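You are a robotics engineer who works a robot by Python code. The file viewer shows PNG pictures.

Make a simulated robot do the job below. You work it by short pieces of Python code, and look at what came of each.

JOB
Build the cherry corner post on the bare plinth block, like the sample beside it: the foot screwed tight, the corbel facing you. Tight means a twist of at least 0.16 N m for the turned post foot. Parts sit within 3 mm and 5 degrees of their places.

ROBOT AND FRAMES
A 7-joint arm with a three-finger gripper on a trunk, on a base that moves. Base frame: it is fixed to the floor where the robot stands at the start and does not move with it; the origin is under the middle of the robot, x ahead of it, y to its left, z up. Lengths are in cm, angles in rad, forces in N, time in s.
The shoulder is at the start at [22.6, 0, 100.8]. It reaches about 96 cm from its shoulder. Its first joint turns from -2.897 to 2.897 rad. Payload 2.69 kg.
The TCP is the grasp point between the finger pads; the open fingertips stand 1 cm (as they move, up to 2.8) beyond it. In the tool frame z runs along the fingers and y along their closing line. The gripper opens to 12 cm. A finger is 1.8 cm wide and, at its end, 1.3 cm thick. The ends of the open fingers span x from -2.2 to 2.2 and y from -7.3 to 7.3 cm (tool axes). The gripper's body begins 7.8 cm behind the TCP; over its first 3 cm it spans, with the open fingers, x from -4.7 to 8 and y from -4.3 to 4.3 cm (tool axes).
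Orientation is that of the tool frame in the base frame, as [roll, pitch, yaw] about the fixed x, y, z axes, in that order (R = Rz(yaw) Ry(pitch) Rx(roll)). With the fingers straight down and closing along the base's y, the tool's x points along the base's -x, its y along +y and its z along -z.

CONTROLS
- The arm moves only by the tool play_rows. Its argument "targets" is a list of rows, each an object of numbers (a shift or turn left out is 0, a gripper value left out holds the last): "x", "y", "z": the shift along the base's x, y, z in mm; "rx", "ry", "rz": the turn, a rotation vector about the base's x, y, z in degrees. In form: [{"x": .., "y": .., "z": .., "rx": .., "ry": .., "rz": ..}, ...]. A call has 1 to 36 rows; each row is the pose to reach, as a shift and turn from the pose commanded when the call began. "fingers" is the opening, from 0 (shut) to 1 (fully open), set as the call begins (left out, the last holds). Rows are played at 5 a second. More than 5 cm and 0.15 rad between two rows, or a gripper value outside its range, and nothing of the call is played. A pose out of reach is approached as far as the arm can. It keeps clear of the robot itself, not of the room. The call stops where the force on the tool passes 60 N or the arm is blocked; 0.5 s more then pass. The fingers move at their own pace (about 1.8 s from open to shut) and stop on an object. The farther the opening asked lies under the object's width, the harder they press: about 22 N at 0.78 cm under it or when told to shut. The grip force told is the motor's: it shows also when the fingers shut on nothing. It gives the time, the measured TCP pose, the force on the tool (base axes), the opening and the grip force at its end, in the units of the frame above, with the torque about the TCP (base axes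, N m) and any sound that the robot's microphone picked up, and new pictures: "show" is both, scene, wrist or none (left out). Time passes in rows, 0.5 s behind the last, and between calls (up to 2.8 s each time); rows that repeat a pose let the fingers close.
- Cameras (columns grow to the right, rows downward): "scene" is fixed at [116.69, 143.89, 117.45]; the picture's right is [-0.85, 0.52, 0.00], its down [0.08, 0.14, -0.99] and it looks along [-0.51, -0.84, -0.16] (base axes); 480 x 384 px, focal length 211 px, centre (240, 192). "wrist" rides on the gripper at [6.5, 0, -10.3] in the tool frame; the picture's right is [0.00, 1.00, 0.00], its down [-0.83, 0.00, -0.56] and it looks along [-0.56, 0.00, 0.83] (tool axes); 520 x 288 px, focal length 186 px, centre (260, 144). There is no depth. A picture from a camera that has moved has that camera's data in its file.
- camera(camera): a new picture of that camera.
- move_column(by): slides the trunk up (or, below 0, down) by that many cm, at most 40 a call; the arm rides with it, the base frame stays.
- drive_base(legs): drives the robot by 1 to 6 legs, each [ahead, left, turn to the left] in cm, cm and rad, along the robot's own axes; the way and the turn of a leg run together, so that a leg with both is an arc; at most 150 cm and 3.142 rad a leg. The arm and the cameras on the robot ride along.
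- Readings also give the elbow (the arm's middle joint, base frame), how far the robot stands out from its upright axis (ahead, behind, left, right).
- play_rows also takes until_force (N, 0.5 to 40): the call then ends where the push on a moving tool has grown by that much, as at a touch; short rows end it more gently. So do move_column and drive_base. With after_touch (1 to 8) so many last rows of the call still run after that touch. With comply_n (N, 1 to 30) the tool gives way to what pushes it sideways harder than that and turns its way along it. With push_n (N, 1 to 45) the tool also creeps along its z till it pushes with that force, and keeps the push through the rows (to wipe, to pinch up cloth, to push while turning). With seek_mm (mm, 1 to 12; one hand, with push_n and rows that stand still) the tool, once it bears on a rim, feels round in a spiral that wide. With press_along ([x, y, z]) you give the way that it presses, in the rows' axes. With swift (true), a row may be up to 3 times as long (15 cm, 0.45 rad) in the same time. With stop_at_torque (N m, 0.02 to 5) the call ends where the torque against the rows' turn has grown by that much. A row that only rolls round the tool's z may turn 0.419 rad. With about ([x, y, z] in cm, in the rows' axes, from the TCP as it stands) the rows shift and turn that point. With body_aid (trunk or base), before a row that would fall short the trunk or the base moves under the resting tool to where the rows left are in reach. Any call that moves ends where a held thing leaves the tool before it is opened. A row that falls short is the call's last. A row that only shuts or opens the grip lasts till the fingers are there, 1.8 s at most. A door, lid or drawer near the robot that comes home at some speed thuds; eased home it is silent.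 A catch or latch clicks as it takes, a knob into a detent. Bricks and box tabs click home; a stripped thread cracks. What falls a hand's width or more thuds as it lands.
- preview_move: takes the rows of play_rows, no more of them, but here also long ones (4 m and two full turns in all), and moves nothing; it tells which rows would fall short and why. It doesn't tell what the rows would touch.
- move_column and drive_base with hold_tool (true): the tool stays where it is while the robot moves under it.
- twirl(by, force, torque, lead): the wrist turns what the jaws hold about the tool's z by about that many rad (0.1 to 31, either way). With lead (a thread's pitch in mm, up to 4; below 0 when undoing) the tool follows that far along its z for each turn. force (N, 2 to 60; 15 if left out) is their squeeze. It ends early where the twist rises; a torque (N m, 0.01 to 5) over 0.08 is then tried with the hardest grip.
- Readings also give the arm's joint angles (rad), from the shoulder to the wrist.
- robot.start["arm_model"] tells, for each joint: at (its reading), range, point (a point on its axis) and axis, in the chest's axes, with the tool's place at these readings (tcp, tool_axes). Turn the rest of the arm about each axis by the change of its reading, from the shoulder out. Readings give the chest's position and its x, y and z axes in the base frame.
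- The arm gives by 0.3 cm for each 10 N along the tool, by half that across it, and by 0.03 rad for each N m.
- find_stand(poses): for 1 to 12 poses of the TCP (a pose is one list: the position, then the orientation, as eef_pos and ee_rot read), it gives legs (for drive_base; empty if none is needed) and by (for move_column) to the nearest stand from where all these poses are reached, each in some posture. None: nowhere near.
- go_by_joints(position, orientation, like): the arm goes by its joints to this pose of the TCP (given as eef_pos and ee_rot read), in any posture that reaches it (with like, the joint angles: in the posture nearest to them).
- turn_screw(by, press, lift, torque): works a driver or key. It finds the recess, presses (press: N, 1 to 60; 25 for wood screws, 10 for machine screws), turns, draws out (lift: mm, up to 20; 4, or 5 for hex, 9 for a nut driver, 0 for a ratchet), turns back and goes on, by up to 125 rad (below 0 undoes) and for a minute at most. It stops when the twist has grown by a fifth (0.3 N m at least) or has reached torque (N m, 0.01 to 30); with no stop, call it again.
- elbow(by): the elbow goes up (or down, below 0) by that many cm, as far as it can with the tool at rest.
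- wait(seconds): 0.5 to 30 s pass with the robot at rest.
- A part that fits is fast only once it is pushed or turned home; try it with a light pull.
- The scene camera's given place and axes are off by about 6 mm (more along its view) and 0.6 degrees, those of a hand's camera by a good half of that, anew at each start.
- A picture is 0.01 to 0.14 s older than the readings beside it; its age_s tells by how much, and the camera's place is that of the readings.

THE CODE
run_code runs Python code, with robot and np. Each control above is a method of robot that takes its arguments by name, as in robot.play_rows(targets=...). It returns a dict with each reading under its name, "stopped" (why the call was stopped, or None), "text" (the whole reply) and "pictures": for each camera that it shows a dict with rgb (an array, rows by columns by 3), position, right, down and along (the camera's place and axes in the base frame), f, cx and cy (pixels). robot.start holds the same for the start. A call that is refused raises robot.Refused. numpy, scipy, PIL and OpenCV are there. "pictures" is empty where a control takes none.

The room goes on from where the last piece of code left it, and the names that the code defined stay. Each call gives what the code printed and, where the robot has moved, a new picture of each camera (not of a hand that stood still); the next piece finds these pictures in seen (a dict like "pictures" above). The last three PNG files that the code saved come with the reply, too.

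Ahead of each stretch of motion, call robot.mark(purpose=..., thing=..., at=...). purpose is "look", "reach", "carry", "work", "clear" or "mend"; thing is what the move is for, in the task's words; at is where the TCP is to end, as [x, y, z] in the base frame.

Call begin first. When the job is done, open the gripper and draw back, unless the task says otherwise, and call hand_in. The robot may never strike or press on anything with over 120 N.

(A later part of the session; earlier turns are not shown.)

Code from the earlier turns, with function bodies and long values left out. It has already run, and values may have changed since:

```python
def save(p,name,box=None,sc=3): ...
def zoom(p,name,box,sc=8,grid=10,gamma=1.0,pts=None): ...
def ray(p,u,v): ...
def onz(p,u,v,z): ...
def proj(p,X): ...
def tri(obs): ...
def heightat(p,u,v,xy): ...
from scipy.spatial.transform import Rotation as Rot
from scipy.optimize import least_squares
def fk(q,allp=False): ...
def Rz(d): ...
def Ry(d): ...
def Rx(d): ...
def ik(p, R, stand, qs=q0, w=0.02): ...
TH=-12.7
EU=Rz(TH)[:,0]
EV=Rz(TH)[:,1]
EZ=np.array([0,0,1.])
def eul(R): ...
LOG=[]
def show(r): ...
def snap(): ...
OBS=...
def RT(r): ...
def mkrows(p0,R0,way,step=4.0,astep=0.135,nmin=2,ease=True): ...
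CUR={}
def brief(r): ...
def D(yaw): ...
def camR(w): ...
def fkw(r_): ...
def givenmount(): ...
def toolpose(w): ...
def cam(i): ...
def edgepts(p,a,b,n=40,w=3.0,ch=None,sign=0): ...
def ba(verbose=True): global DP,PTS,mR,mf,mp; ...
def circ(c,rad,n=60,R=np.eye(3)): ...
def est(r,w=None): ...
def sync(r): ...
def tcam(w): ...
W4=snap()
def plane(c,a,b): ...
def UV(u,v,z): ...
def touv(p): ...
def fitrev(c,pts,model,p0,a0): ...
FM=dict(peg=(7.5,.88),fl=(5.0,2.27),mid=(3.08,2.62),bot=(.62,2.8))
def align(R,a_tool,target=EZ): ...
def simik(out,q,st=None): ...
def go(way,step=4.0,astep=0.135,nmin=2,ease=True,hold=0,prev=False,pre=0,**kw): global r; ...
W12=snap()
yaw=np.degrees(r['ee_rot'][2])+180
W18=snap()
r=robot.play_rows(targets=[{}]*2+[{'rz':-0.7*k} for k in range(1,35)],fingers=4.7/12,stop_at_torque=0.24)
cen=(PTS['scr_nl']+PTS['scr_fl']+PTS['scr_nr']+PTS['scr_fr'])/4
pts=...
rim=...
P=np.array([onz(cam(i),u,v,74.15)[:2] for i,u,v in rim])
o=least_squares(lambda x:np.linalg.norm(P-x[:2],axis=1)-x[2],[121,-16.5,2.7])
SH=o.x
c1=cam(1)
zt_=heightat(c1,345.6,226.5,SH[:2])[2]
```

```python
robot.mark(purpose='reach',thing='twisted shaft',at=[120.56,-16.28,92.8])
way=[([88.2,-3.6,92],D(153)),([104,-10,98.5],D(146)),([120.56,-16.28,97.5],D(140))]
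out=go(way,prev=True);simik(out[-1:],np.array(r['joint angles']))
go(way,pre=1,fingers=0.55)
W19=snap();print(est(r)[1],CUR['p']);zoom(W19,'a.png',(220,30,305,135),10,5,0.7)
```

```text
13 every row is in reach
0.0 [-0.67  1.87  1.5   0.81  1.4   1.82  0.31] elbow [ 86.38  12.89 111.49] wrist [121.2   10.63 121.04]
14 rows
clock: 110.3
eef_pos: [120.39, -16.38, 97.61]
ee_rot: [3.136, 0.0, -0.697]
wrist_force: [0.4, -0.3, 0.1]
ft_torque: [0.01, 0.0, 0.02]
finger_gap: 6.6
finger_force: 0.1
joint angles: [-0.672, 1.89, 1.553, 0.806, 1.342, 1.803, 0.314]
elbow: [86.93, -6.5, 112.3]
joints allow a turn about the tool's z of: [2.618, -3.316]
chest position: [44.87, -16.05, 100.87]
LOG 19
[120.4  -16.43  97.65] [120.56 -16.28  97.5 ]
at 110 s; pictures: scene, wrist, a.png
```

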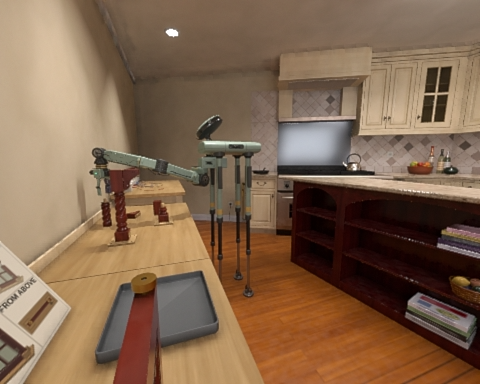

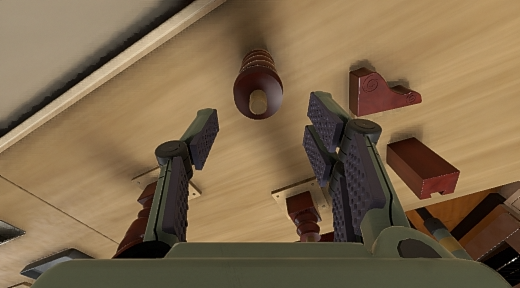

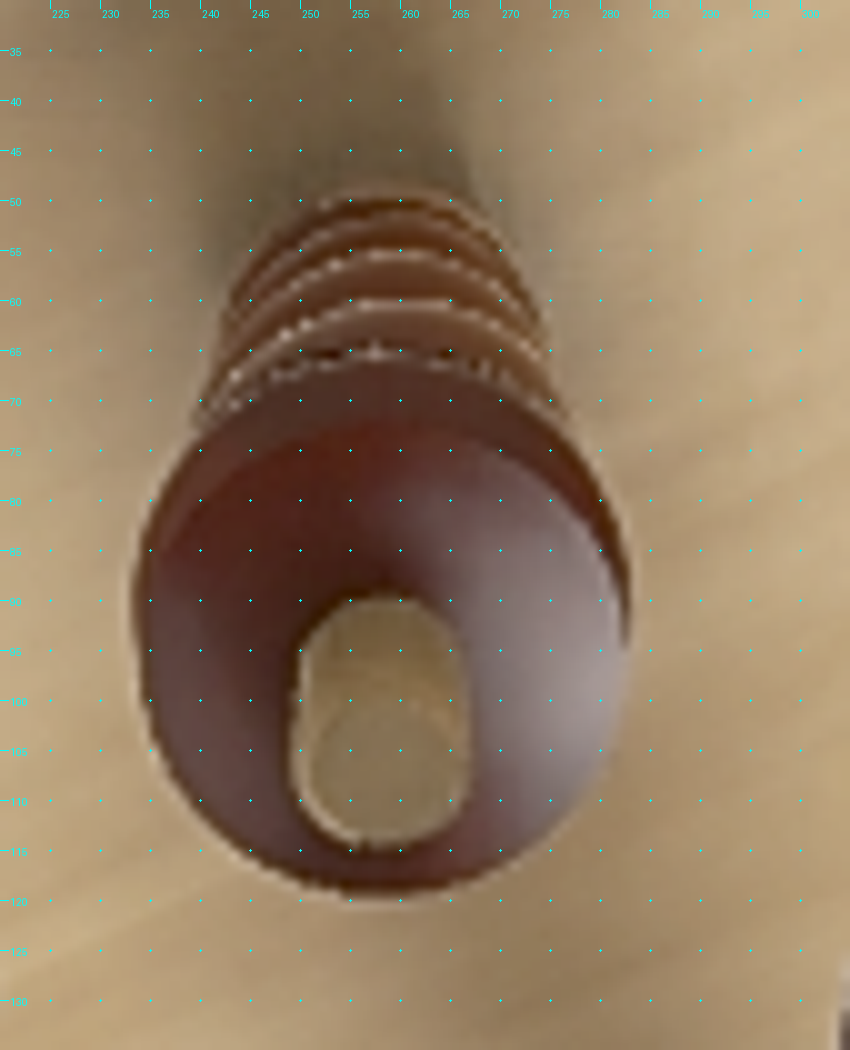

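```python
c19=cam(19);c1=cam(1)
print('peg',tri([(c19,258,107.3),(c1,350.3,237.5)]),'top',tri([(c19,258,97.3),(c1,345.6,227)]))
for z in (89.5,89.8):
    P=np.array([onz(c19,u,v,z)[:2] for u,v in [(258,71.7),(258,120),(234,96),(282.3,96),(241,113),(275,113)]])
    o=least_squares(lambda x:np.linalg.norm(P-x[:2],axis=1)-x[2],[121,-16.5,2.7]);print(o.x,o.fun)
print('bottom near edge',onz(c19,258.3,48.5,74.1))
zoom(W19,'a.png',(340,55,470,210),7,10,0.7)
```

```text
peg (array([120.51, -16.24,  92.27]), [0.1, 0.1]) top (array([120.58, -16.29,  89.98]), [0.09, 0.09])
[120.41 -16.07   2.45] [ 0.03  0.03 -0.04 -0.02  0.01 -0.01]
[120.49 -16.14   2.41] [ 0.03  0.03 -0.04 -0.02  0.01 -0.01]
bottom near edge [122.47 -17.83  74.1 ]
at 110 s; pictures: a.png
```

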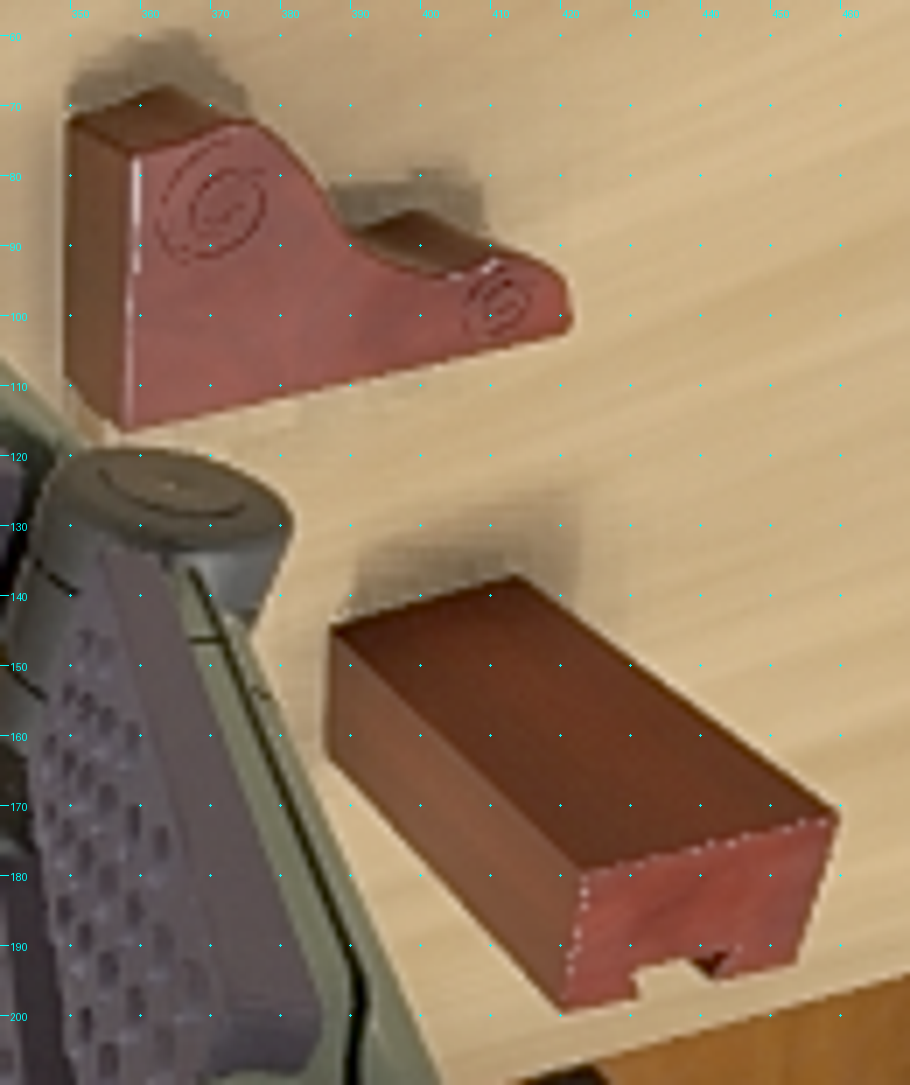

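```python
OBS['head_fl'][19]=(422.9,179.4);OBS['head_fr'][19]=(460.2,171.2);OBS['head_nl'][19]=(420.2,199.7);OBS['head_nr'][19]=(453.4,192.6);OBS['headb_fr'][19]=(413.7,136.8)
OBS['corb_tip'][19]=(359.5,77);OBS['corb_root'][19]=(358.1,116.6);OBS['corb_bot1'][19]=(421.6,102.4)
go([([120.58,-16.12,92.85],D(140))],step=2.0,fingers=0.3)
W20=snap();print(est(r)[1],CUR['p']);zoom(W20,'a.png',(220,40,305,150),8,5,0.7)
e=est(r)[1]
if np.linalg.norm(e[:2]-[120.5,-16.2])<0.22 and e[2]>92.7:
    r=robot.play_rows(targets=[{}],fingers=0.0);print(brief(r));W21=snap();zoom(W21,'b.png',(220,40,305,150),9,5,0.7)
```

```text
4 rows
clock: 111.5
eef_pos: [120.61, -16.06, 92.95]
ee_rot: [3.138, 0.0, -0.697]
wrist_force: [-0.2, -0.3, -0.4]
ft_torque: [0.04, 0.01, -0.02]
finger_gap: 3.6
finger_force: 0.2
joint angles: [-0.717, 1.831, 1.571, 0.902, 1.361, 1.731, 0.276]
elbow: [87.05, -5.0, 110.38]
joints allow a turn about the tool's z of: [2.618, -3.316]
chest position: [44.87, -16.06, 100.87]
LOG 20
[120.57 -16.15  92.97] [120.58 -16.12  92.85]
clock: 112.5
eef_pos: [120.61, -16.06, 92.94]
ee_rot: [3.138, 0.0, -0.697]
wrist_force: [0.7, 0.3, -0.4]
mean force: [0.3, -0.03, 0.0]
ft_torque: [0.03, 0.02, 0.01]
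finger_gap: 1.49
finger_force: 22.2
joint angles: [-0.717, 1.831, 1.571, 0.902, 1.361, 1.731, 0.276]
elbow: [87.05, -5.0, 110.38]
joints allow a turn about the tool's z of: [2.618, -3.316]
chest position: [44.87, -16.06, 100.87]
LOG 21
at 113 s; pictures: scene, wrist, a.png, b.png
```

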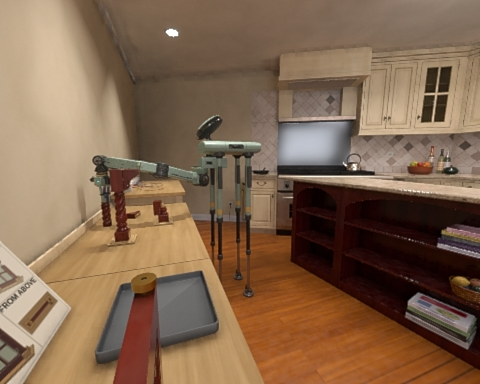

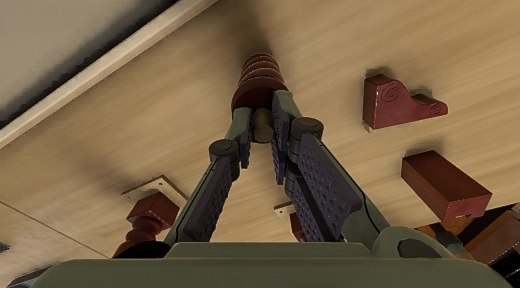

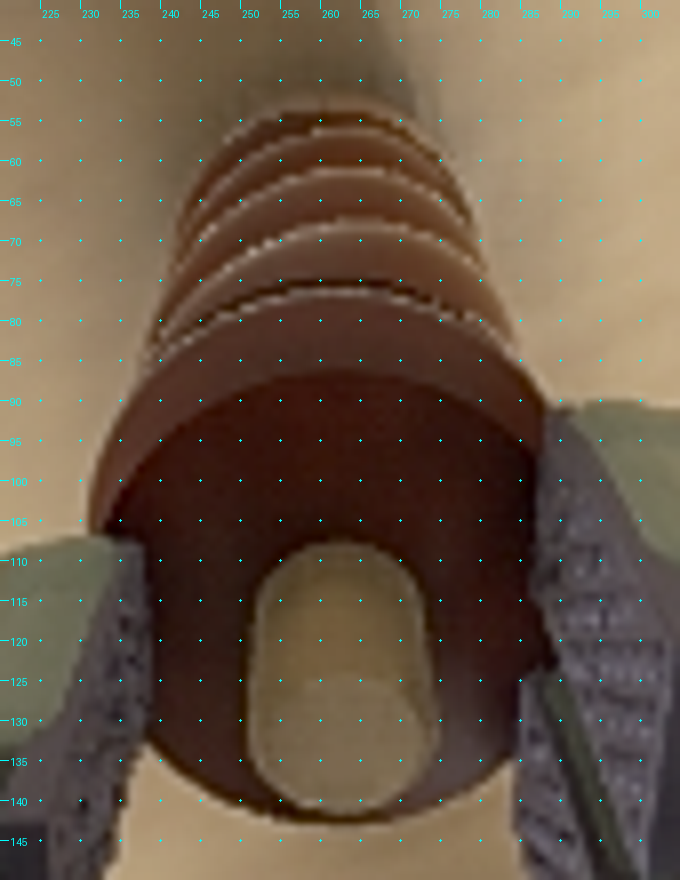

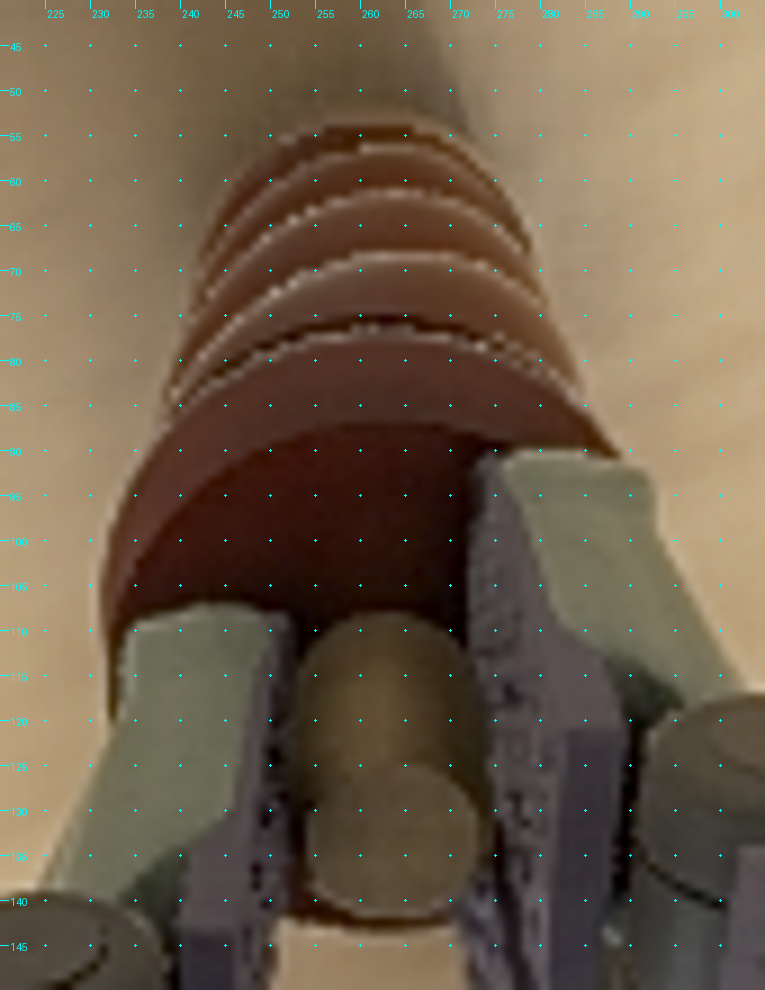

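```python
AXY=np.array([87.6,-3.48])
robot.mark(purpose='carry',thing='twisted shaft',at=[87.6,-3.48,103.9])
way=[([119.6,-15.8,95.5],D(140)),([99,-7.9,106.8],D(140)),([*AXY,107.6],D(140))]
out=go(way,step=3,prev=True);simik(out[-1:],np.array(r['joint angles']))
go(way,step=3)
W22=snap();print(est(r)[1],CUR['p']);zoom(W22,'a.png',(210,15,315,150),8,5,0.7);zoom(LOG[-1][2],'b.png',(135,165,195,230),14,5,0.8)
```

```text
15 every row is in reach
0.0 [-1.7   1.92  0.95  1.92  0.98  1.98  0.02] elbow [ 55.92  27.41 115.12] wrist [ 86.23  15.87 131.14]
15 rows
clock: 116.0
eef_pos: [87.61, -3.69, 107.66]
ee_rot: [3.138, -0.002, -0.697]
wrist_force: [-0.2, 0.8, -2.2]
ft_torque: [0.03, 0.0, 0.0]
finger_gap: 1.49
finger_force: 22.1
joint angles: [-1.719, 1.955, 0.97, 1.915, 0.963, 1.946, 0.044]
elbow: [59.71, 13.81, 116.43]
joints allow a turn about the tool's z of: [2.967, 0.0]
chest position: [44.88, -16.06, 100.84]
LOG 22
[ 87.65  -3.67 107.65] [ 87.6   -3.48 107.6 ]
at 116 s; pictures: scene, wrist, a.png, b.png
```

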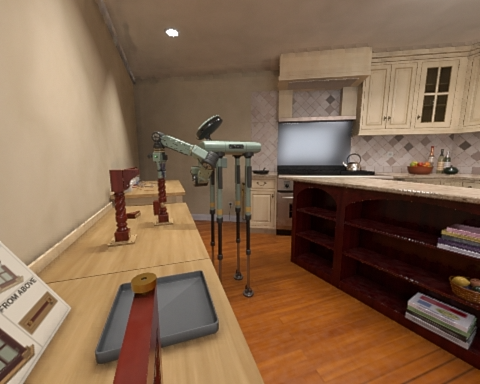

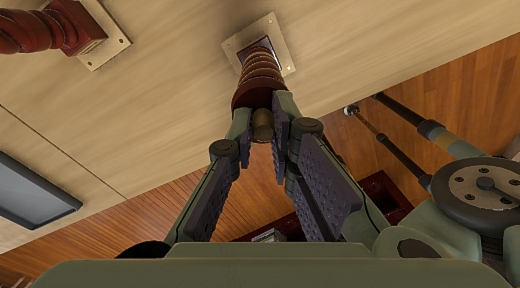

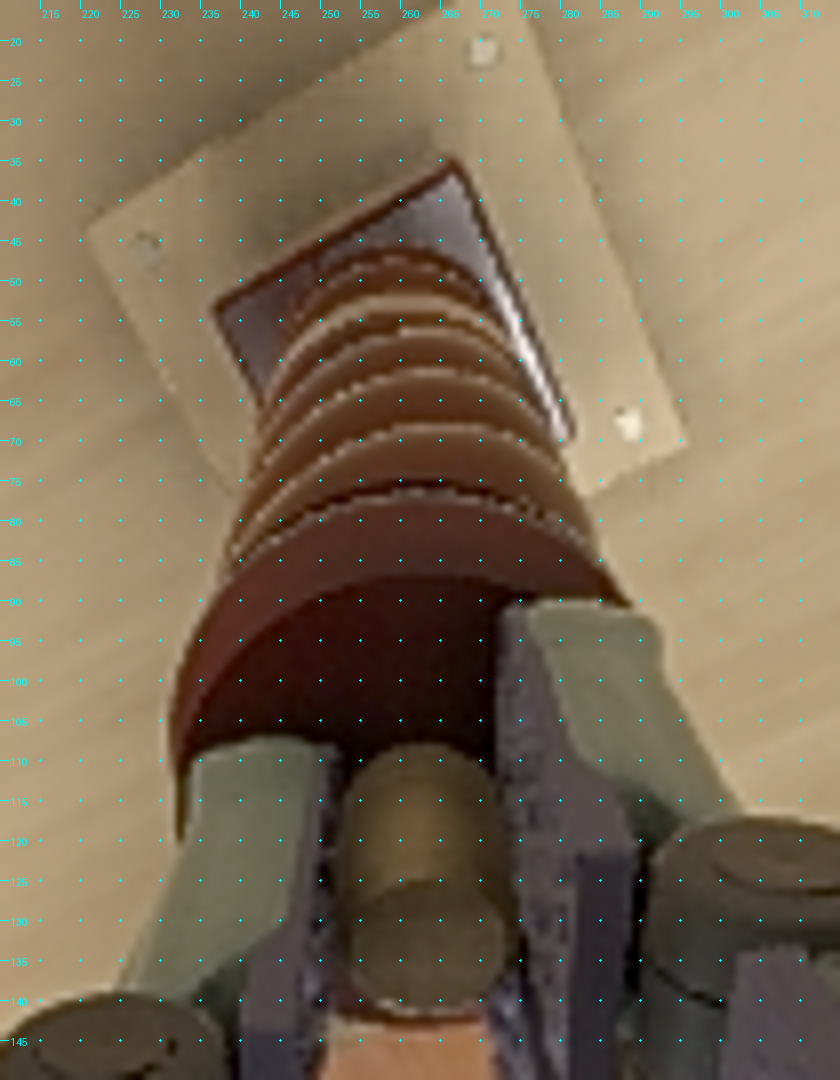

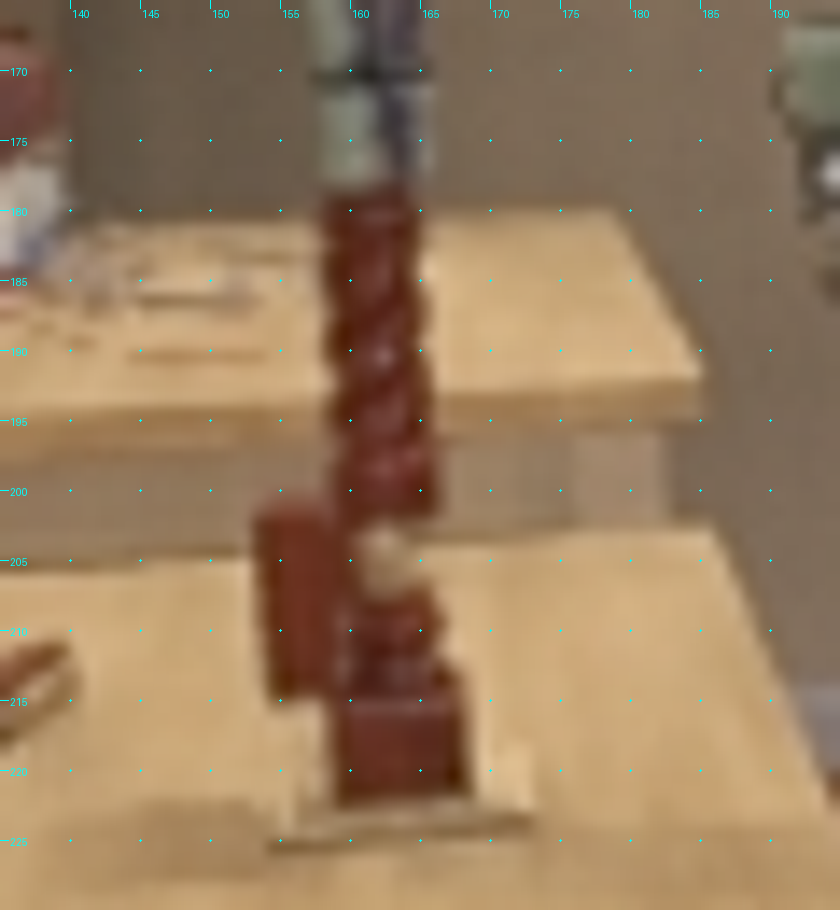

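```python
c22=cam(22);c20=cam(20)
A={k:onz(c22,*uv,75.08) for k,uv in dict(scr_fl=(228.3,45.5),scr_fr=(270.3,21.3),scr_nr=(288.6,67.8)).items()}
print({k:A[k]-PTS[k] for k in A})
pg=onz(c20,262.7,133.2,92.25);print('peg',pg)
R20,p20=toolpose(W20);R22,p22=toolpose(W22)
bt=R20.T@(np.array([pg[0],pg[1],74.15])-p20);print('bottom in tool',bt,'now',p22+R22@bt,p22,np.degrees(Rot.from_matrix(R22@D(140).T).as_rotvec()),np.degrees(Rot.from_matrix(R20@D(140).T).as_rotvec()))
```

```text
{'scr_fl': array([ 0.19, -0.11, -0.01]), 'scr_fr': array([ 0.04, -0.02,  0.03]), 'scr_nr': array([ 0.07,  0.05, -0.  ])}
peg [120.54 -16.17  92.25]
bottom in tool [ 0.   -0.04 18.77] now [87.71 -3.69 88.83] [ 87.71  -3.71 107.61] [-0.03  0.08 -0.13] [-0.12  0.12 -0.07]
at 116 s; pictures: none, as the robot has not moved
```

```python
A2=AXY+[0,0.11]
go([([*A2,107.0],D(140)),([*A2,103.5],D(140))],step=0.3,ease=False,until_force=6)
W23=snap();print(est(r)[1],CUR['p']);zoom(W23,'a.png',(210,15,315,150),6,5,0.7)
```

```text
14 rows
clock: 119.3
eef_pos: [87.52, -3.25, 104.24]
ee_rot: [3.141, -0.003, -0.7]
wrist_force: [0.5, 0.6, 0.6]
ft_torque: [0.0, -0.06, 0.01]
finger_gap: 1.49
finger_force: 21.7
joint angles: [-1.738, 1.902, 1.011, 1.993, 1.009, 1.901, 0.031]
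elbow: [59.25, 15.22, 114.11]
joints allow a turn about the tool's z of: [2.967, -0.175]
chest position: [44.87, -16.06, 100.84]
stopped in row 14: the force on the tool changed by as much as was asked; the commanded pose now lies on the row's line, as far along as the tool got
LOG 23
[ 87.53  -3.42 104.2 ] [ 87.53  -3.42 104.2 ]
at 119 s; pictures: scene, wrist, a.png
```

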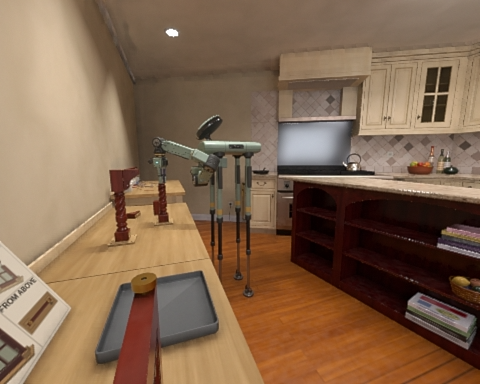

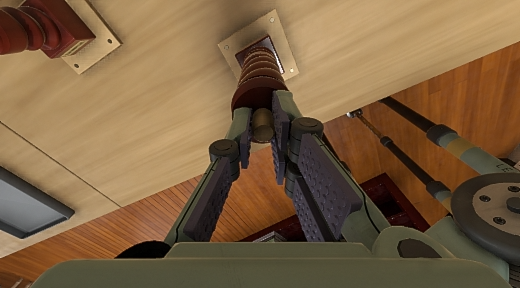

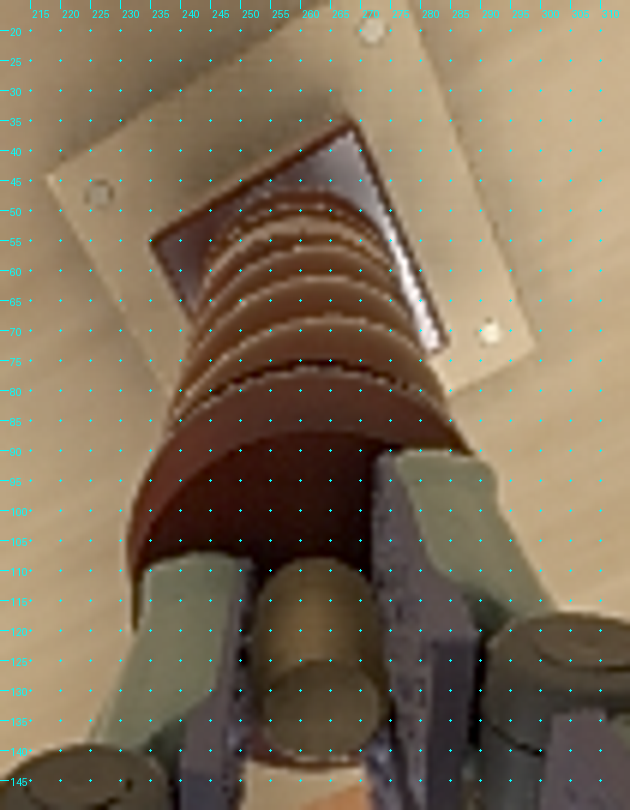

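```python
robot.mark(purpose='work',thing='twisted shaft',at=[87.56,-3.44,103.8])
r=robot.play_rows(targets=[{}]*7,push_n=25);print(brief(r));sync(r)
W24=snap();print(CUR['p']);zoom(W24,'a.png',(210,15,315,150),8,5,0.7);zoom(LOG[-1][2],'b.png',(135,165,195,230),14,5,0.8)
```

```text
clock: 120.8
eef_pos: [87.56, -3.43, 103.99]
ee_rot: [-3.141, -0.003, -0.697]
wrist_force: [2.4, 1.0, 23.4]
mean force: [2.08, 0.38, 17.67]
ft_torque: [0.06, 0.06, 0.0]
finger_gap: 1.49
finger_force: 22.1
joint angles: [-1.737, 1.897, 1.016, 1.997, 1.018, 1.895, 0.028]
elbow: [59.66, 14.91, 114.17]
joints allow a turn about the tool's z of: [2.967, -0.349]
chest position: [44.89, -16.07, 100.76]
LOG 24
[ 87.58  -3.37 103.94]
at 121 s; pictures: scene, wrist, a.png, b.png
```

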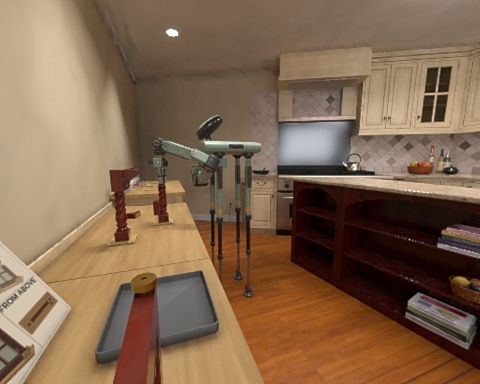

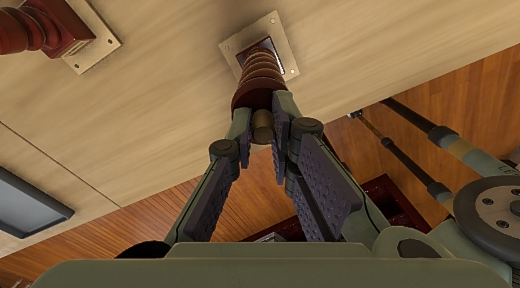

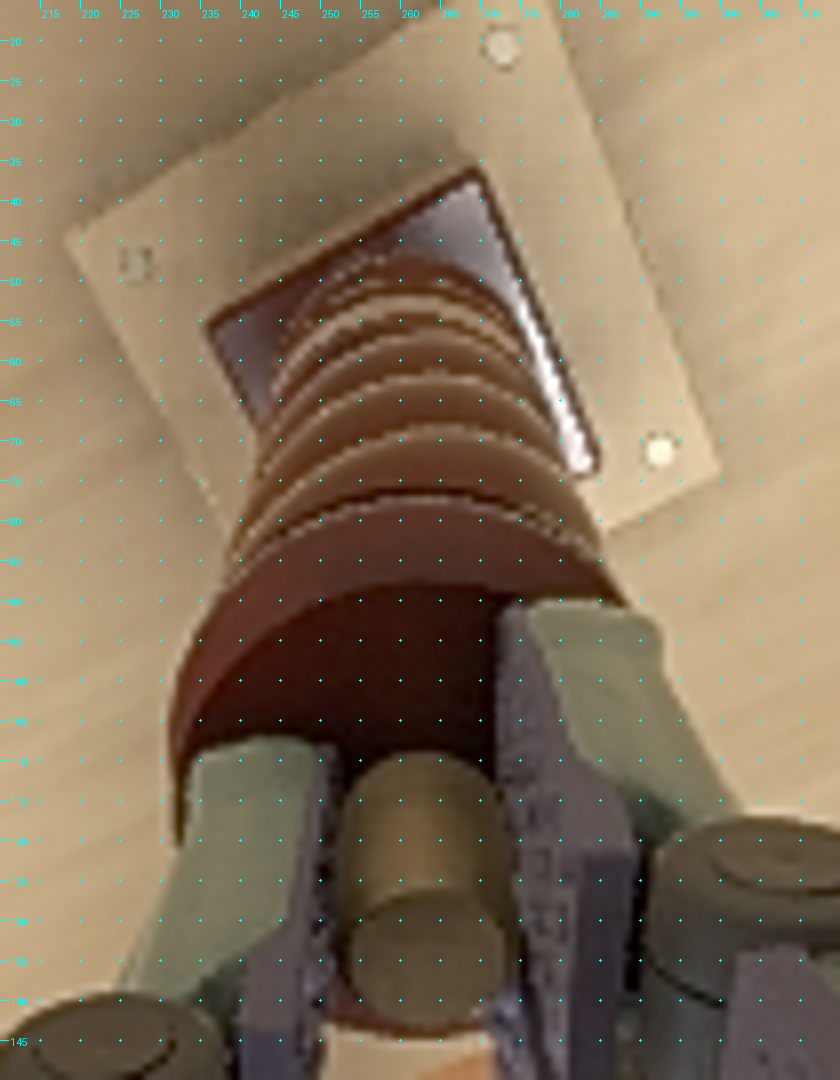

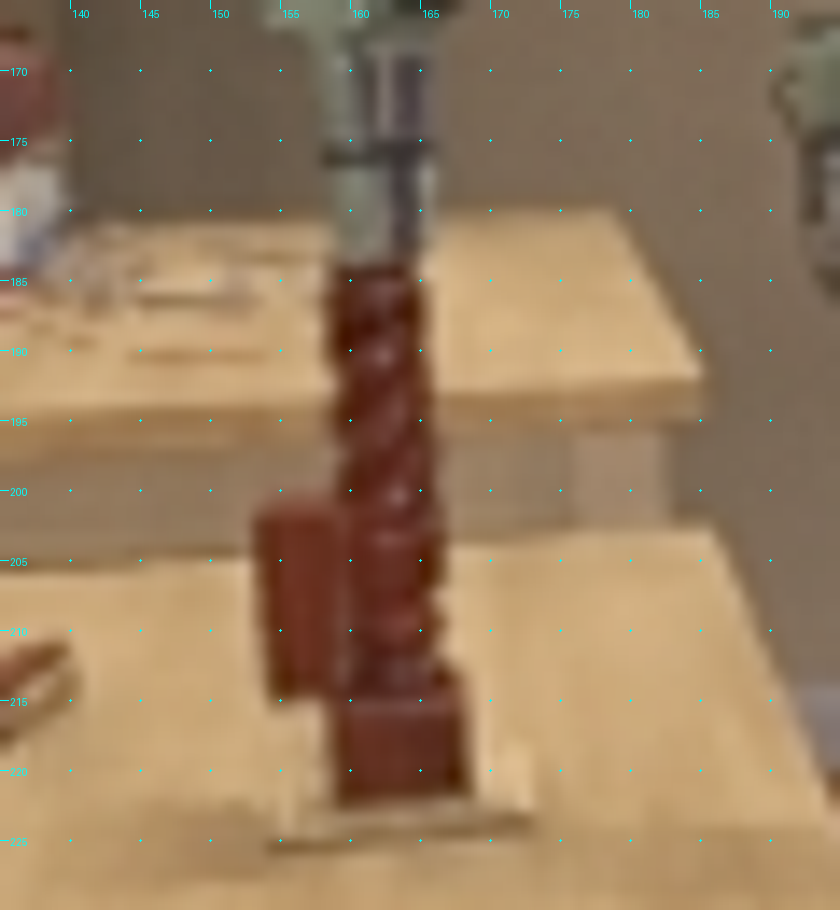

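```python
r=robot.play_rows(targets=[{}]*4,push_n=5,press_along=[0,0,1]);print(brief(r));sync(r);print(CUR['p'])
```

```text
clock: 122.0
eef_pos: [87.62, -3.36, 104.87]
ee_rot: [3.141, -0.003, -0.697]
wrist_force: [-0.3, -1.2, -0.9]
mean force: [0.57, 0.19, 3.22]
ft_torque: [-0.03, -0.01, -0.02]
finger_gap: 1.49
finger_force: 22.1
joint angles: [-1.737, 1.909, 1.0, 1.979, 1.002, 1.909, 0.033]
elbow: [59.36, 14.73, 114.8]
joints allow a turn about the tool's z of: [2.967, -0.175]
chest position: [44.93, -16.08, 100.8]
[ 87.6   -3.38 104.88]
at 122 s; pictures: scene, wrist
```

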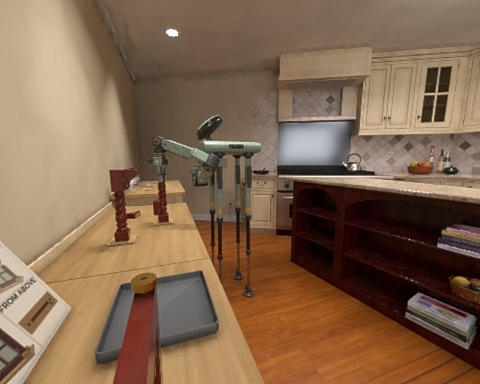

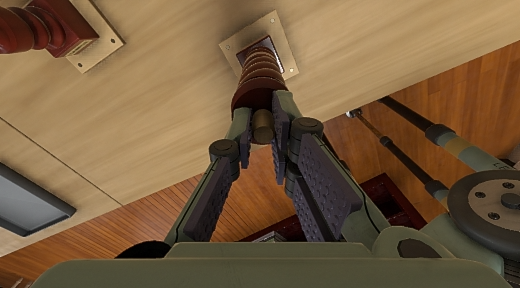

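```python
A2=CUR['p'][:2].copy()+[0,-0.04];Rk=CUR['R']
go([([*A2,106.4],Rk),([*A2,104.25],Rk)],step=0.7,ease=False)
r=robot.play_rows(targets=[{}]*9,push_n=42);print(brief(r));sync(r)
W25=snap();print(CUR['p']);zoom(W25,'a.png',(210,15,315,150),8,5,0.7)
```

```text
6 rows
clock: 123.6
eef_pos: [87.61, -3.4, 104.18]
ee_rot: [3.141, -0.002, -0.697]
wrist_force: [0.3, 0.1, -2.0]
ft_torque: [-0.01, 0.02, -0.03]
finger_gap: 1.49
finger_force: 22.2
joint angles: [-1.735, 1.899, 1.011, 1.991, 1.014, 1.901, 0.028]
elbow: [59.68, 14.97, 114.38]
joints allow a turn about the tool's z of: [2.967, -0.175]
chest position: [44.94, -16.08, 100.81]
clock: 125.6
eef_pos: [87.65, -3.44, 103.96]
ee_rot: [-3.135, -0.008, -0.697]
wrist_force: [3.9, 0.8, 38.9]
mean force: [2.55, 1.11, 31.12]
ft_torque: [-0.02, 0.25, -0.05]
finger_gap: 1.49
finger_force: 22.0
joint angles: [-1.733, 1.894, 1.016, 1.997, 1.023, 1.895, 0.028]
elbow: [59.59, 14.83, 113.97]
joints allow a turn about the tool's z of: [2.967, -0.349]
chest position: [44.76, -16.09, 100.82]
LOG 25
[ 87.67  -3.42 103.97]
at 126 s; pictures: scene, wrist, a.png
```

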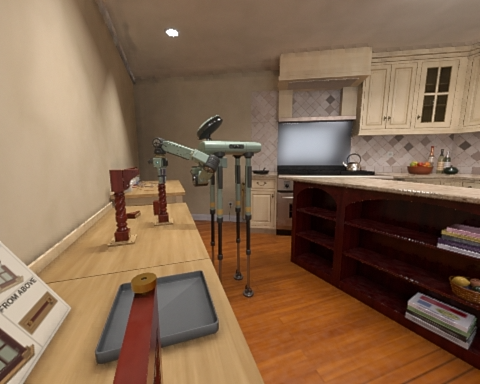

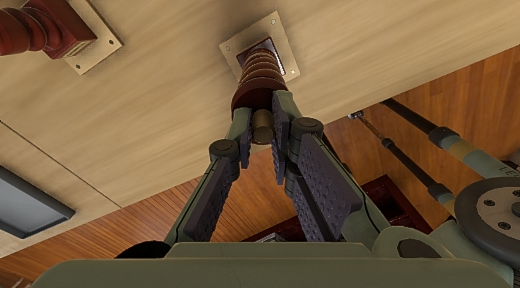

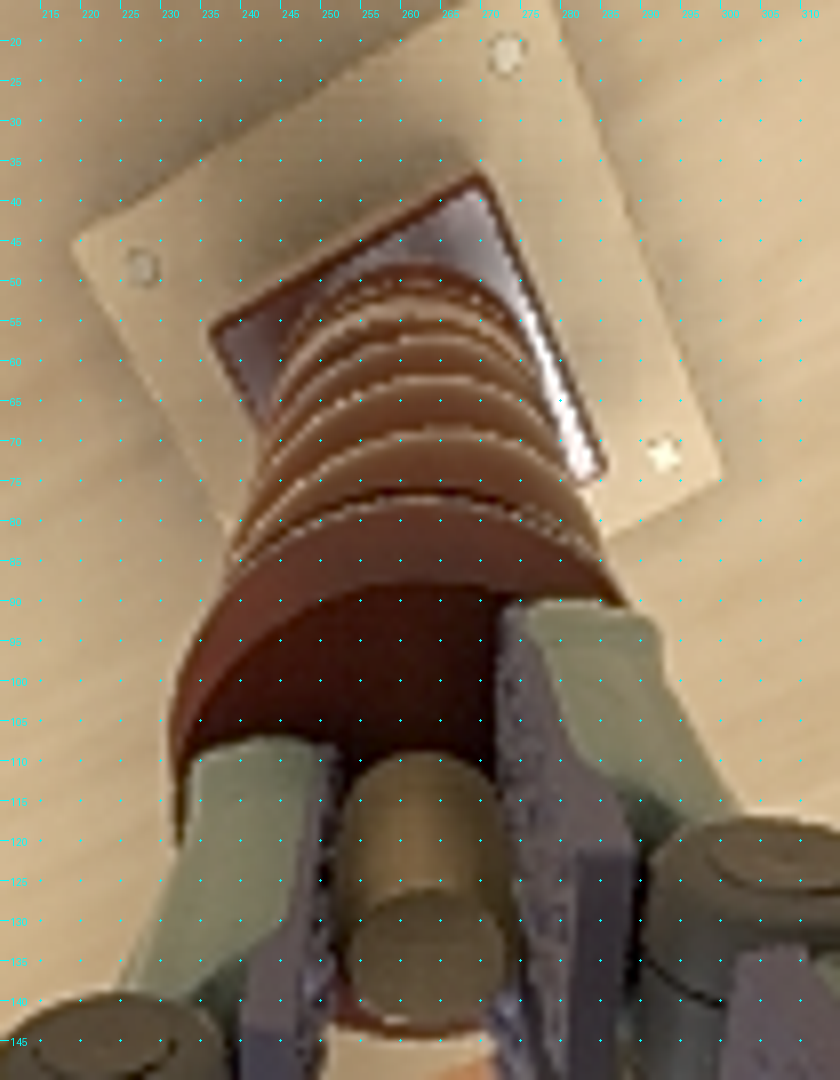

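```python
r=robot.play_rows(targets=[{'z':z} for z in (5,10,12.5,14,14,14)]);print(brief(r));sync(r);print(CUR['p'])
```

```text
clock: 126.9
eef_pos: [87.61, -3.48, 103.97]
ee_rot: [-3.135, -0.006, -0.696]
wrist_force: [1.5, 0.7, 6.3]
mean force: [0.88, 1.3, 6.17]
ft_torque: [0.07, -0.03, -0.04]
finger_gap: 1.49
finger_force: 21.7
joint angles: [-1.772, 1.951, 1.038, 1.998, 0.988, 1.847, 0.059]
elbow: [58.24, 14.0, 115.67]
joints allow a turn about the tool's z of: [2.967, 0.0]
chest position: [44.79, -16.22, 100.77]
[ 87.56  -3.51 103.98]
at 127 s; pictures: scene, wrist
```

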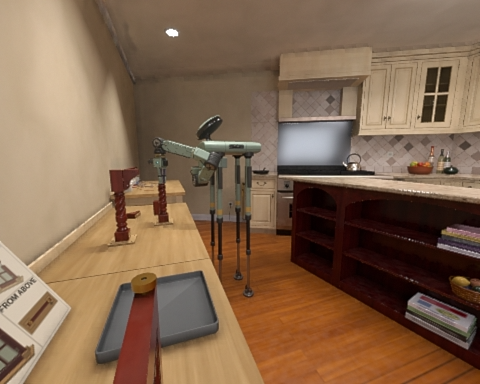

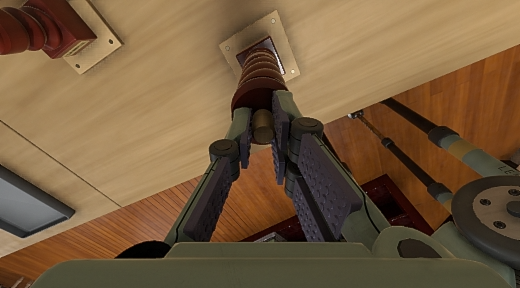

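```python
r=robot.play_rows(targets=[{'z':z} for z in (3.5,5.5,5.5,5.5)]);print(brief(r));sync(r);print(CUR['p'])
```

```text
clock: 127.8
eef_pos: [87.46, -3.39, 104.31]
ee_rot: [-3.139, -0.003, -0.697]
wrist_force: [0.6, -1.1, -1.9]
mean force: [0.41, -0.22, -2.11]
ft_torque: [0.02, -0.05, 0.02]
finger_gap: 1.49
finger_force: 21.3
joint angles: [-1.772, 1.953, 1.033, 1.991, 0.981, 1.852, 0.063]
elbow: [58.46, 14.41, 115.85]
joints allow a turn about the tool's z of: [2.967, 0.0]
chest position: [44.82, -16.22, 100.77]
[ 87.56  -3.45 104.25]
at 128 s; pictures: scene, wrist
```

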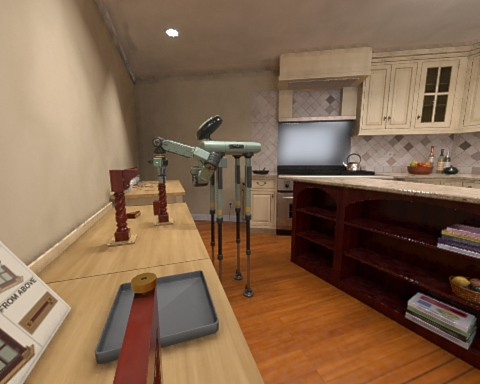

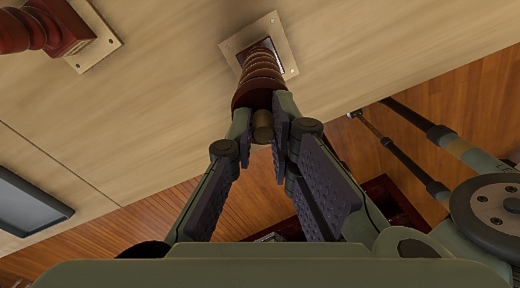

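```python
ba(False)
H4=np.array([PTS[k] for k in('head_nl','head_fl','head_fr','head_nr')]);HC=H4.mean(0)
e1=(H4[1]-H4[0]+H4[2]-H4[3])/2;e2=(H4[0]-H4[3]+H4[1]-H4[2])/2
HY=(np.degrees(np.arctan2(e1[1],e1[0]))+np.degrees(np.arctan2(e2[1],e2[0]))-90)/2;print(HC,HY,np.linalg.norm(e1),np.linalg.norm(e2),'slot',np.linalg.norm(PTS['slot_l']-PTS['slot_r']))
S4_=np.array([PTS[k] for k in('scr_nl','scr_fl','scr_fr','scr_nr')]);e1=(S4_[1]-S4_[0]+S4_[2]-S4_[3])/2;e2=(S4_[0]-S4_[3]+S4_[1]-S4_[2])/2
print('plinth yaw',np.degrees(np.arctan2(e1[1],e1[0])),np.degrees(np.arctan2(e2[1],e2[0]))-90)
ca=PTS['corb_tip']-PTS['corb_root'];cb=PTS['corb_root']-PTS['corb_bot1'];print(np.linalg.norm(ca),np.linalg.norm(cb),np.degrees(np.arctan2(ca[1],ca[0])),np.degrees(np.arctan2(cb[1],cb[0]))-90)
CY=np.degrees(np.arctan2(cb[1],cb[0]))-90;CR=PTS['corb_root'];Rcb=Rz(CY)
c4=cam(4)
print('profile',np.array([Rcb.T@(onz(c4,u,v,77.68)-CR) for u,v in [(101,115.5),(103.3,110.5),(103.9,106),(106,103),(110,102),(120,102.6),(136,105.8),(150,102),(154,95),(160,90.5),(170,91),(178,94.6)]])[:,:2].round(2).tolist())
print('tongue',Rcb.T@(tri([(c4,180,111),(cam(1),251.7,119.6)])[0]-CR),Rcb.T@(tri([(c4,183.8,106.3),(cam(1),252.2,116)])[0]-CR),Rcb.T@(tri([(c4,156.5,143.6),(cam(1),288,127)])[0]-CR))
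AXY=np.array([87.58,-3.45]);PU=touv([*AXY,0])
Rfin=np.stack([EZ,-EU,-EV],1);print(np.linalg.det(Rfin))
def clear(P):
    pts=np.vstack([np.linspace(P[1],P[3],12),np.linspace(P[3],P[5],12)]);return np.min(np.hypot(np.linalg.norm(pts[:,:2]-AXY,axis=1),np.clip(pts[:,2]-111.8,0,None))).round(1)
for (u,v) in [(33,-26),(36,-24),(38,-20),(35,-6),(38,-12)]:
    b=UV(u,v,0);st=(b[0],b[1],TH,103.4);print(u,v);q=np.array(r['joint angles'])
    for n,p,R in [('head',HC-[0,0,1.3],D(HY+180)),('headp',[*AXY,113.8],D(TH+180)),('headp15',[*AXY,113.8],Rz(TH)@Ry(-15)@D(180)),('corb',CR+Rcb@[3,-1,-.6],D(CY+270)),('cp',UV(PU[0]-5.7,PU[1]+1.2,119.5),Rfin),('cp2',UV(PU[0]-5.7,PU[1]+1.2,112.7),Rfin)]:
        q,e,P=ik(p,R,st,q if n!='cp' else np.array([-1.9,1.8,1.4,1.7,0,1.7,1.5]));print('  ',n,round(e,2),q,touv(P[3]),clear(P))
```

```text
mount [  6.23  -0.25 -10.04] dR [-0.19  0.25 -0.13] f 186.02 sd [0.05 0.02 0.12] [0.05 0.08 0.05] pad [4.6  0.89 1.   0.04 0.22] [2.38 0.98] rms 0.53
[ 86.59 -29.12  84.81] -19.936442188320076 5.494563772927887 5.517513089886813 slot 2.329791205226226
plinth yaw -12.606481811268853 -12.756395750947277
7.054677169289736 10.443706685106672 -25.00027587197041 -25.069465335793126
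profile [[7.1, 0.07], [7.09, -0.99], [7.25, -1.79], [7.17, -2.46], [6.79, -3.0], [5.68, -3.85], [3.77, -4.88], [2.49, -6.77], [2.5, -8.13], [2.15, -9.29], [1.08, -10.14], [0.0, -10.41]]
tongue [-1.36 -8.   -0.58] [-1.32 -7.95 -2.48] [-1.26  0.02 -0.72]
1.0000000000000002
33 -26
   head 0.0 [-1.54  1.7   1.53  2.19  1.44  1.53 -0.52] [ 60.08   9.57 108.18] 19.1
   headp 0.0 [-1.69  2.08  1.26  1.28  1.14  1.98  0.24] [ 55.37   5.17 121.75] 23.1
   headp15 0.0 [-1.84  1.97  1.11  1.44  1.13  1.79  0.19] [ 50.03   6.18 118.95] 24.5
   corb 0.0 [-1.14  1.56  1.63  1.47  1.57  1.51 -1.69] [ 73.75   5.28 102.89] 13.2
   cp 8.93 [-1.7   1.48  1.    1.11 -0.    1.98  1.  ] [ 53.74  10.1  102.2 ] 19.6
   cp2 9.13 [-1.79  1.49  1.22  1.17 -0.    1.98  1.21] [ 51.09   9.85 101.71] 19.8
36 -24
   head 0.0 [-1.59  1.71  1.52  2.31  1.43  1.52 -0.59] [ 61.5   11.68 108.58] 17.8
   headp 0.0 [-1.8   2.07  1.19  1.42  1.1   1.98  0.18] [ 54.85   7.01 121.63] 23.0
   headp15 0.0 [-1.93  1.95  1.05  1.56  1.1   1.8   0.15] [ 49.88   7.73 118.42] 24.4
   corb 0.0 [-1.21  1.54  1.61  1.63  1.6   1.53 -1.78] [ 74.6    8.41 102.11] 10.8
   cp 7.72 [-1.75  1.44  0.95  1.2  -0.    1.98  0.94] [ 55.04  11.9  100.78] 19.6
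   cp2 8.1 [-1.85  1.45  1.19  1.27 -0.    1.98  1.17] [ 51.86  11.42 100.53] 19.9
38 -20
   head 0.0 [-1.56  1.73  1.51  2.41  1.42  1.49 -0.73] [ 64.67  15.46 109.26] 15.2
   headp 0.0 [-1.88  2.05  1.1   1.58  1.04  1.98  0.07] [ 54.12  10.66 121.46] 23.0
   headp15 0.0 [-2.    1.93  0.97  1.71  1.06  1.81  0.05] [ 49.5   11.25 117.83] 24.3
   corb 0.0 [-1.22  1.51  1.59  1.76  1.64  1.57 -1.9 ] [ 76.24  12.53 101.08] 7.4
   cp 5.16 [-1.78  1.41  0.91  1.3  -0.    1.98  0.89] [55.94 15.67 99.63] 20.5
   cp2 5.69 [-1.9   1.42  1.16  1.38 -0.    1.98  1.13] [52.25 14.98 99.49] 20.9
35 -6
   head 0.0 [-1.1   1.77  1.53  2.37  1.4   1.46 -1.14] [ 76.83  23.77 110.62] 5.7
   headp 0.0 [-1.73  2.03  0.94  1.83  0.91  1.98 -0.39] [ 55.3   25.44 121.13] 22.9
   headp15 0.0 [-1.84  1.91  0.81  1.97  1.    1.83 -0.4 ] [ 51.3   26.7  117.52] 24.2
   corb 0.0 [-0.94  1.47  1.55  1.76  1.67  1.61 -2.17] [81.66 20.75 99.67] 0.7
   cp 0.0 [-1.95  1.77  1.34  1.64 -0.27  1.84  1.35] [ 47.68  27.9  111.19] 26.0
   cp2 0.0 [-1.97  1.68  1.43  1.7  -0.16  1.82  1.44] [ 46.88  28.28 107.65] 25.2
38 -12
   head 0.0 [-1.33  1.76  1.51  2.46  1.4   1.46 -1.  ] [ 72.3   21.48 110.51] 9.1
   headp 0.0 [-1.88  2.03  0.98  1.78  0.94  1.98 -0.18] [ 53.95  18.77 121.21] 22.9
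   headp15 0.0 [-1.98  1.9   0.85  1.9   1.    1.82 -0.19] [ 49.7   19.57 117.29] 24.2
   corb 0.0 [-1.11  1.47  1.57  1.84  1.67  1.6  -2.09] [79.8  18.44 99.83] 1.8
   cp 0.0 [-1.89  1.57  1.14  1.45 -0.14  1.98  1.11] [ 52.39  23.19 104.88] 24.3
   cp2 0.22 [-1.91  1.42  1.16  1.53 -0.    1.98  1.13] [51.82 22.85 99.29] 24.0
at 128 s; pictures: none, as the robot has not moved
```

```python
r=robot.play_rows(targets=[{'z':-2.5},{'z':-4}]);print(r['eef_pos'],r['wrist_force'])
robot.mark(purpose='clear',thing='twisted shaft',at=[87.58,-3.45,107.8])
r=robot.play_rows(targets=[{},{},{'z':4},{'z':14}],fingers=0.65);print(r['eef_pos'],r['wrist_force'],r['finger_gap'])
r=robot.move_column(by=2.6);print(brief(r))
W26=snap();zoom(W26,'a.png',(210,15,315,150),8,5,0.7)
if r['eef_pos'][2]>107.2:
    robot.mark(purpose='reach',thing='head block',at=[86.6,-29.1,83.5])
    r=robot.drive_base(legs=[[-1.8,-20.2,0]]);print(r['text']);sync(r)
    W27=snap()
```

```text
[87.5, -3.46, 103.96] [1.1, 0.8, 2.1]
[87.53, -3.46, 105.25] [0.4, -0.1, -0.2] 7.79
clock: 132.2
eef_pos: [87.52, -3.42, 107.8]
ee_rot: [-3.139, -0.003, -0.697]
wrist_force: [-0.4, -0.5, 0.3]
ft_torque: [0.01, -0.01, 0.01]
finger_gap: 7.79
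finger_force: 0.1
joint angles: [-1.749, 1.939, 1.005, 1.97, 0.983, 1.892, 0.047]
elbow: [58.84, 14.58, 117.71]
chest position: [44.87, -16.08, 103.33]
LOG 26
clock: 135.2
eef_pos: [81.57, -22.62, 107.89]
ee_rot: [-3.139, -0.003, -0.698]
wrist_force: [0.0, -0.9, 0.0]
ft_torque: [0.0, 0.0, 0.0]
finger_gap: 7.79
finger_force: 0.0
joint angles: [-1.717, 1.897, 0.981, 1.969, 1.007, 1.939, 0.017]
elbow: [53.84, -4.08, 116.66]
trunk travel left (down, up): [-60.9, 0.4]
robot x, y, heading: [26.54, -32.41, -0.228]
stands out: [59.7, 30.6, 41.0, 30.6]
chest position: [38.87, -35.24, 103.11]
chest axes: [[0.9756, -0.2196, 0.0], [0.2196, 0.9756, 0.0002], [-0.0001, -0.0002, 1.0]]
LOG 27
at 135 s; pictures: scene, wrist, a.png
```

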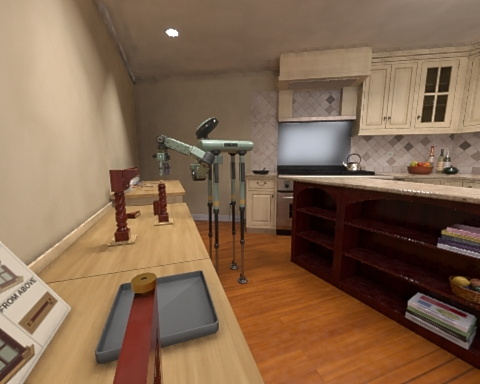

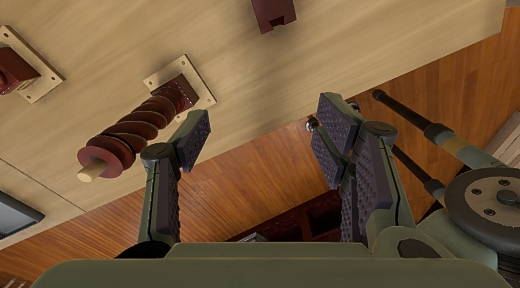

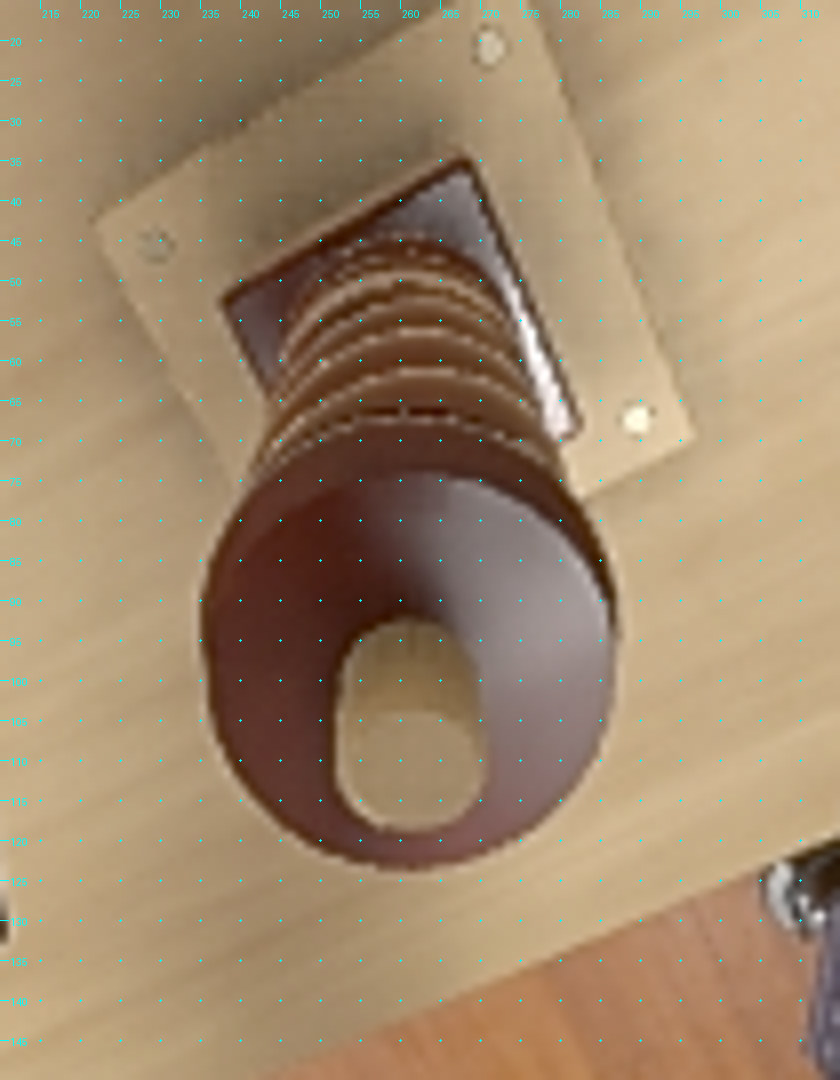

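```python
zoom(W27,'a.png',(70,135,140,195),14,5,0.7);zoom(W27,'b.png',(135,45,225,125),11,5,0.7);zoom(W27,'c.png',(240,0,305,42),14,5,0.7)
```

```text
at 135 s; pictures: a.png, b.png, c.png
```

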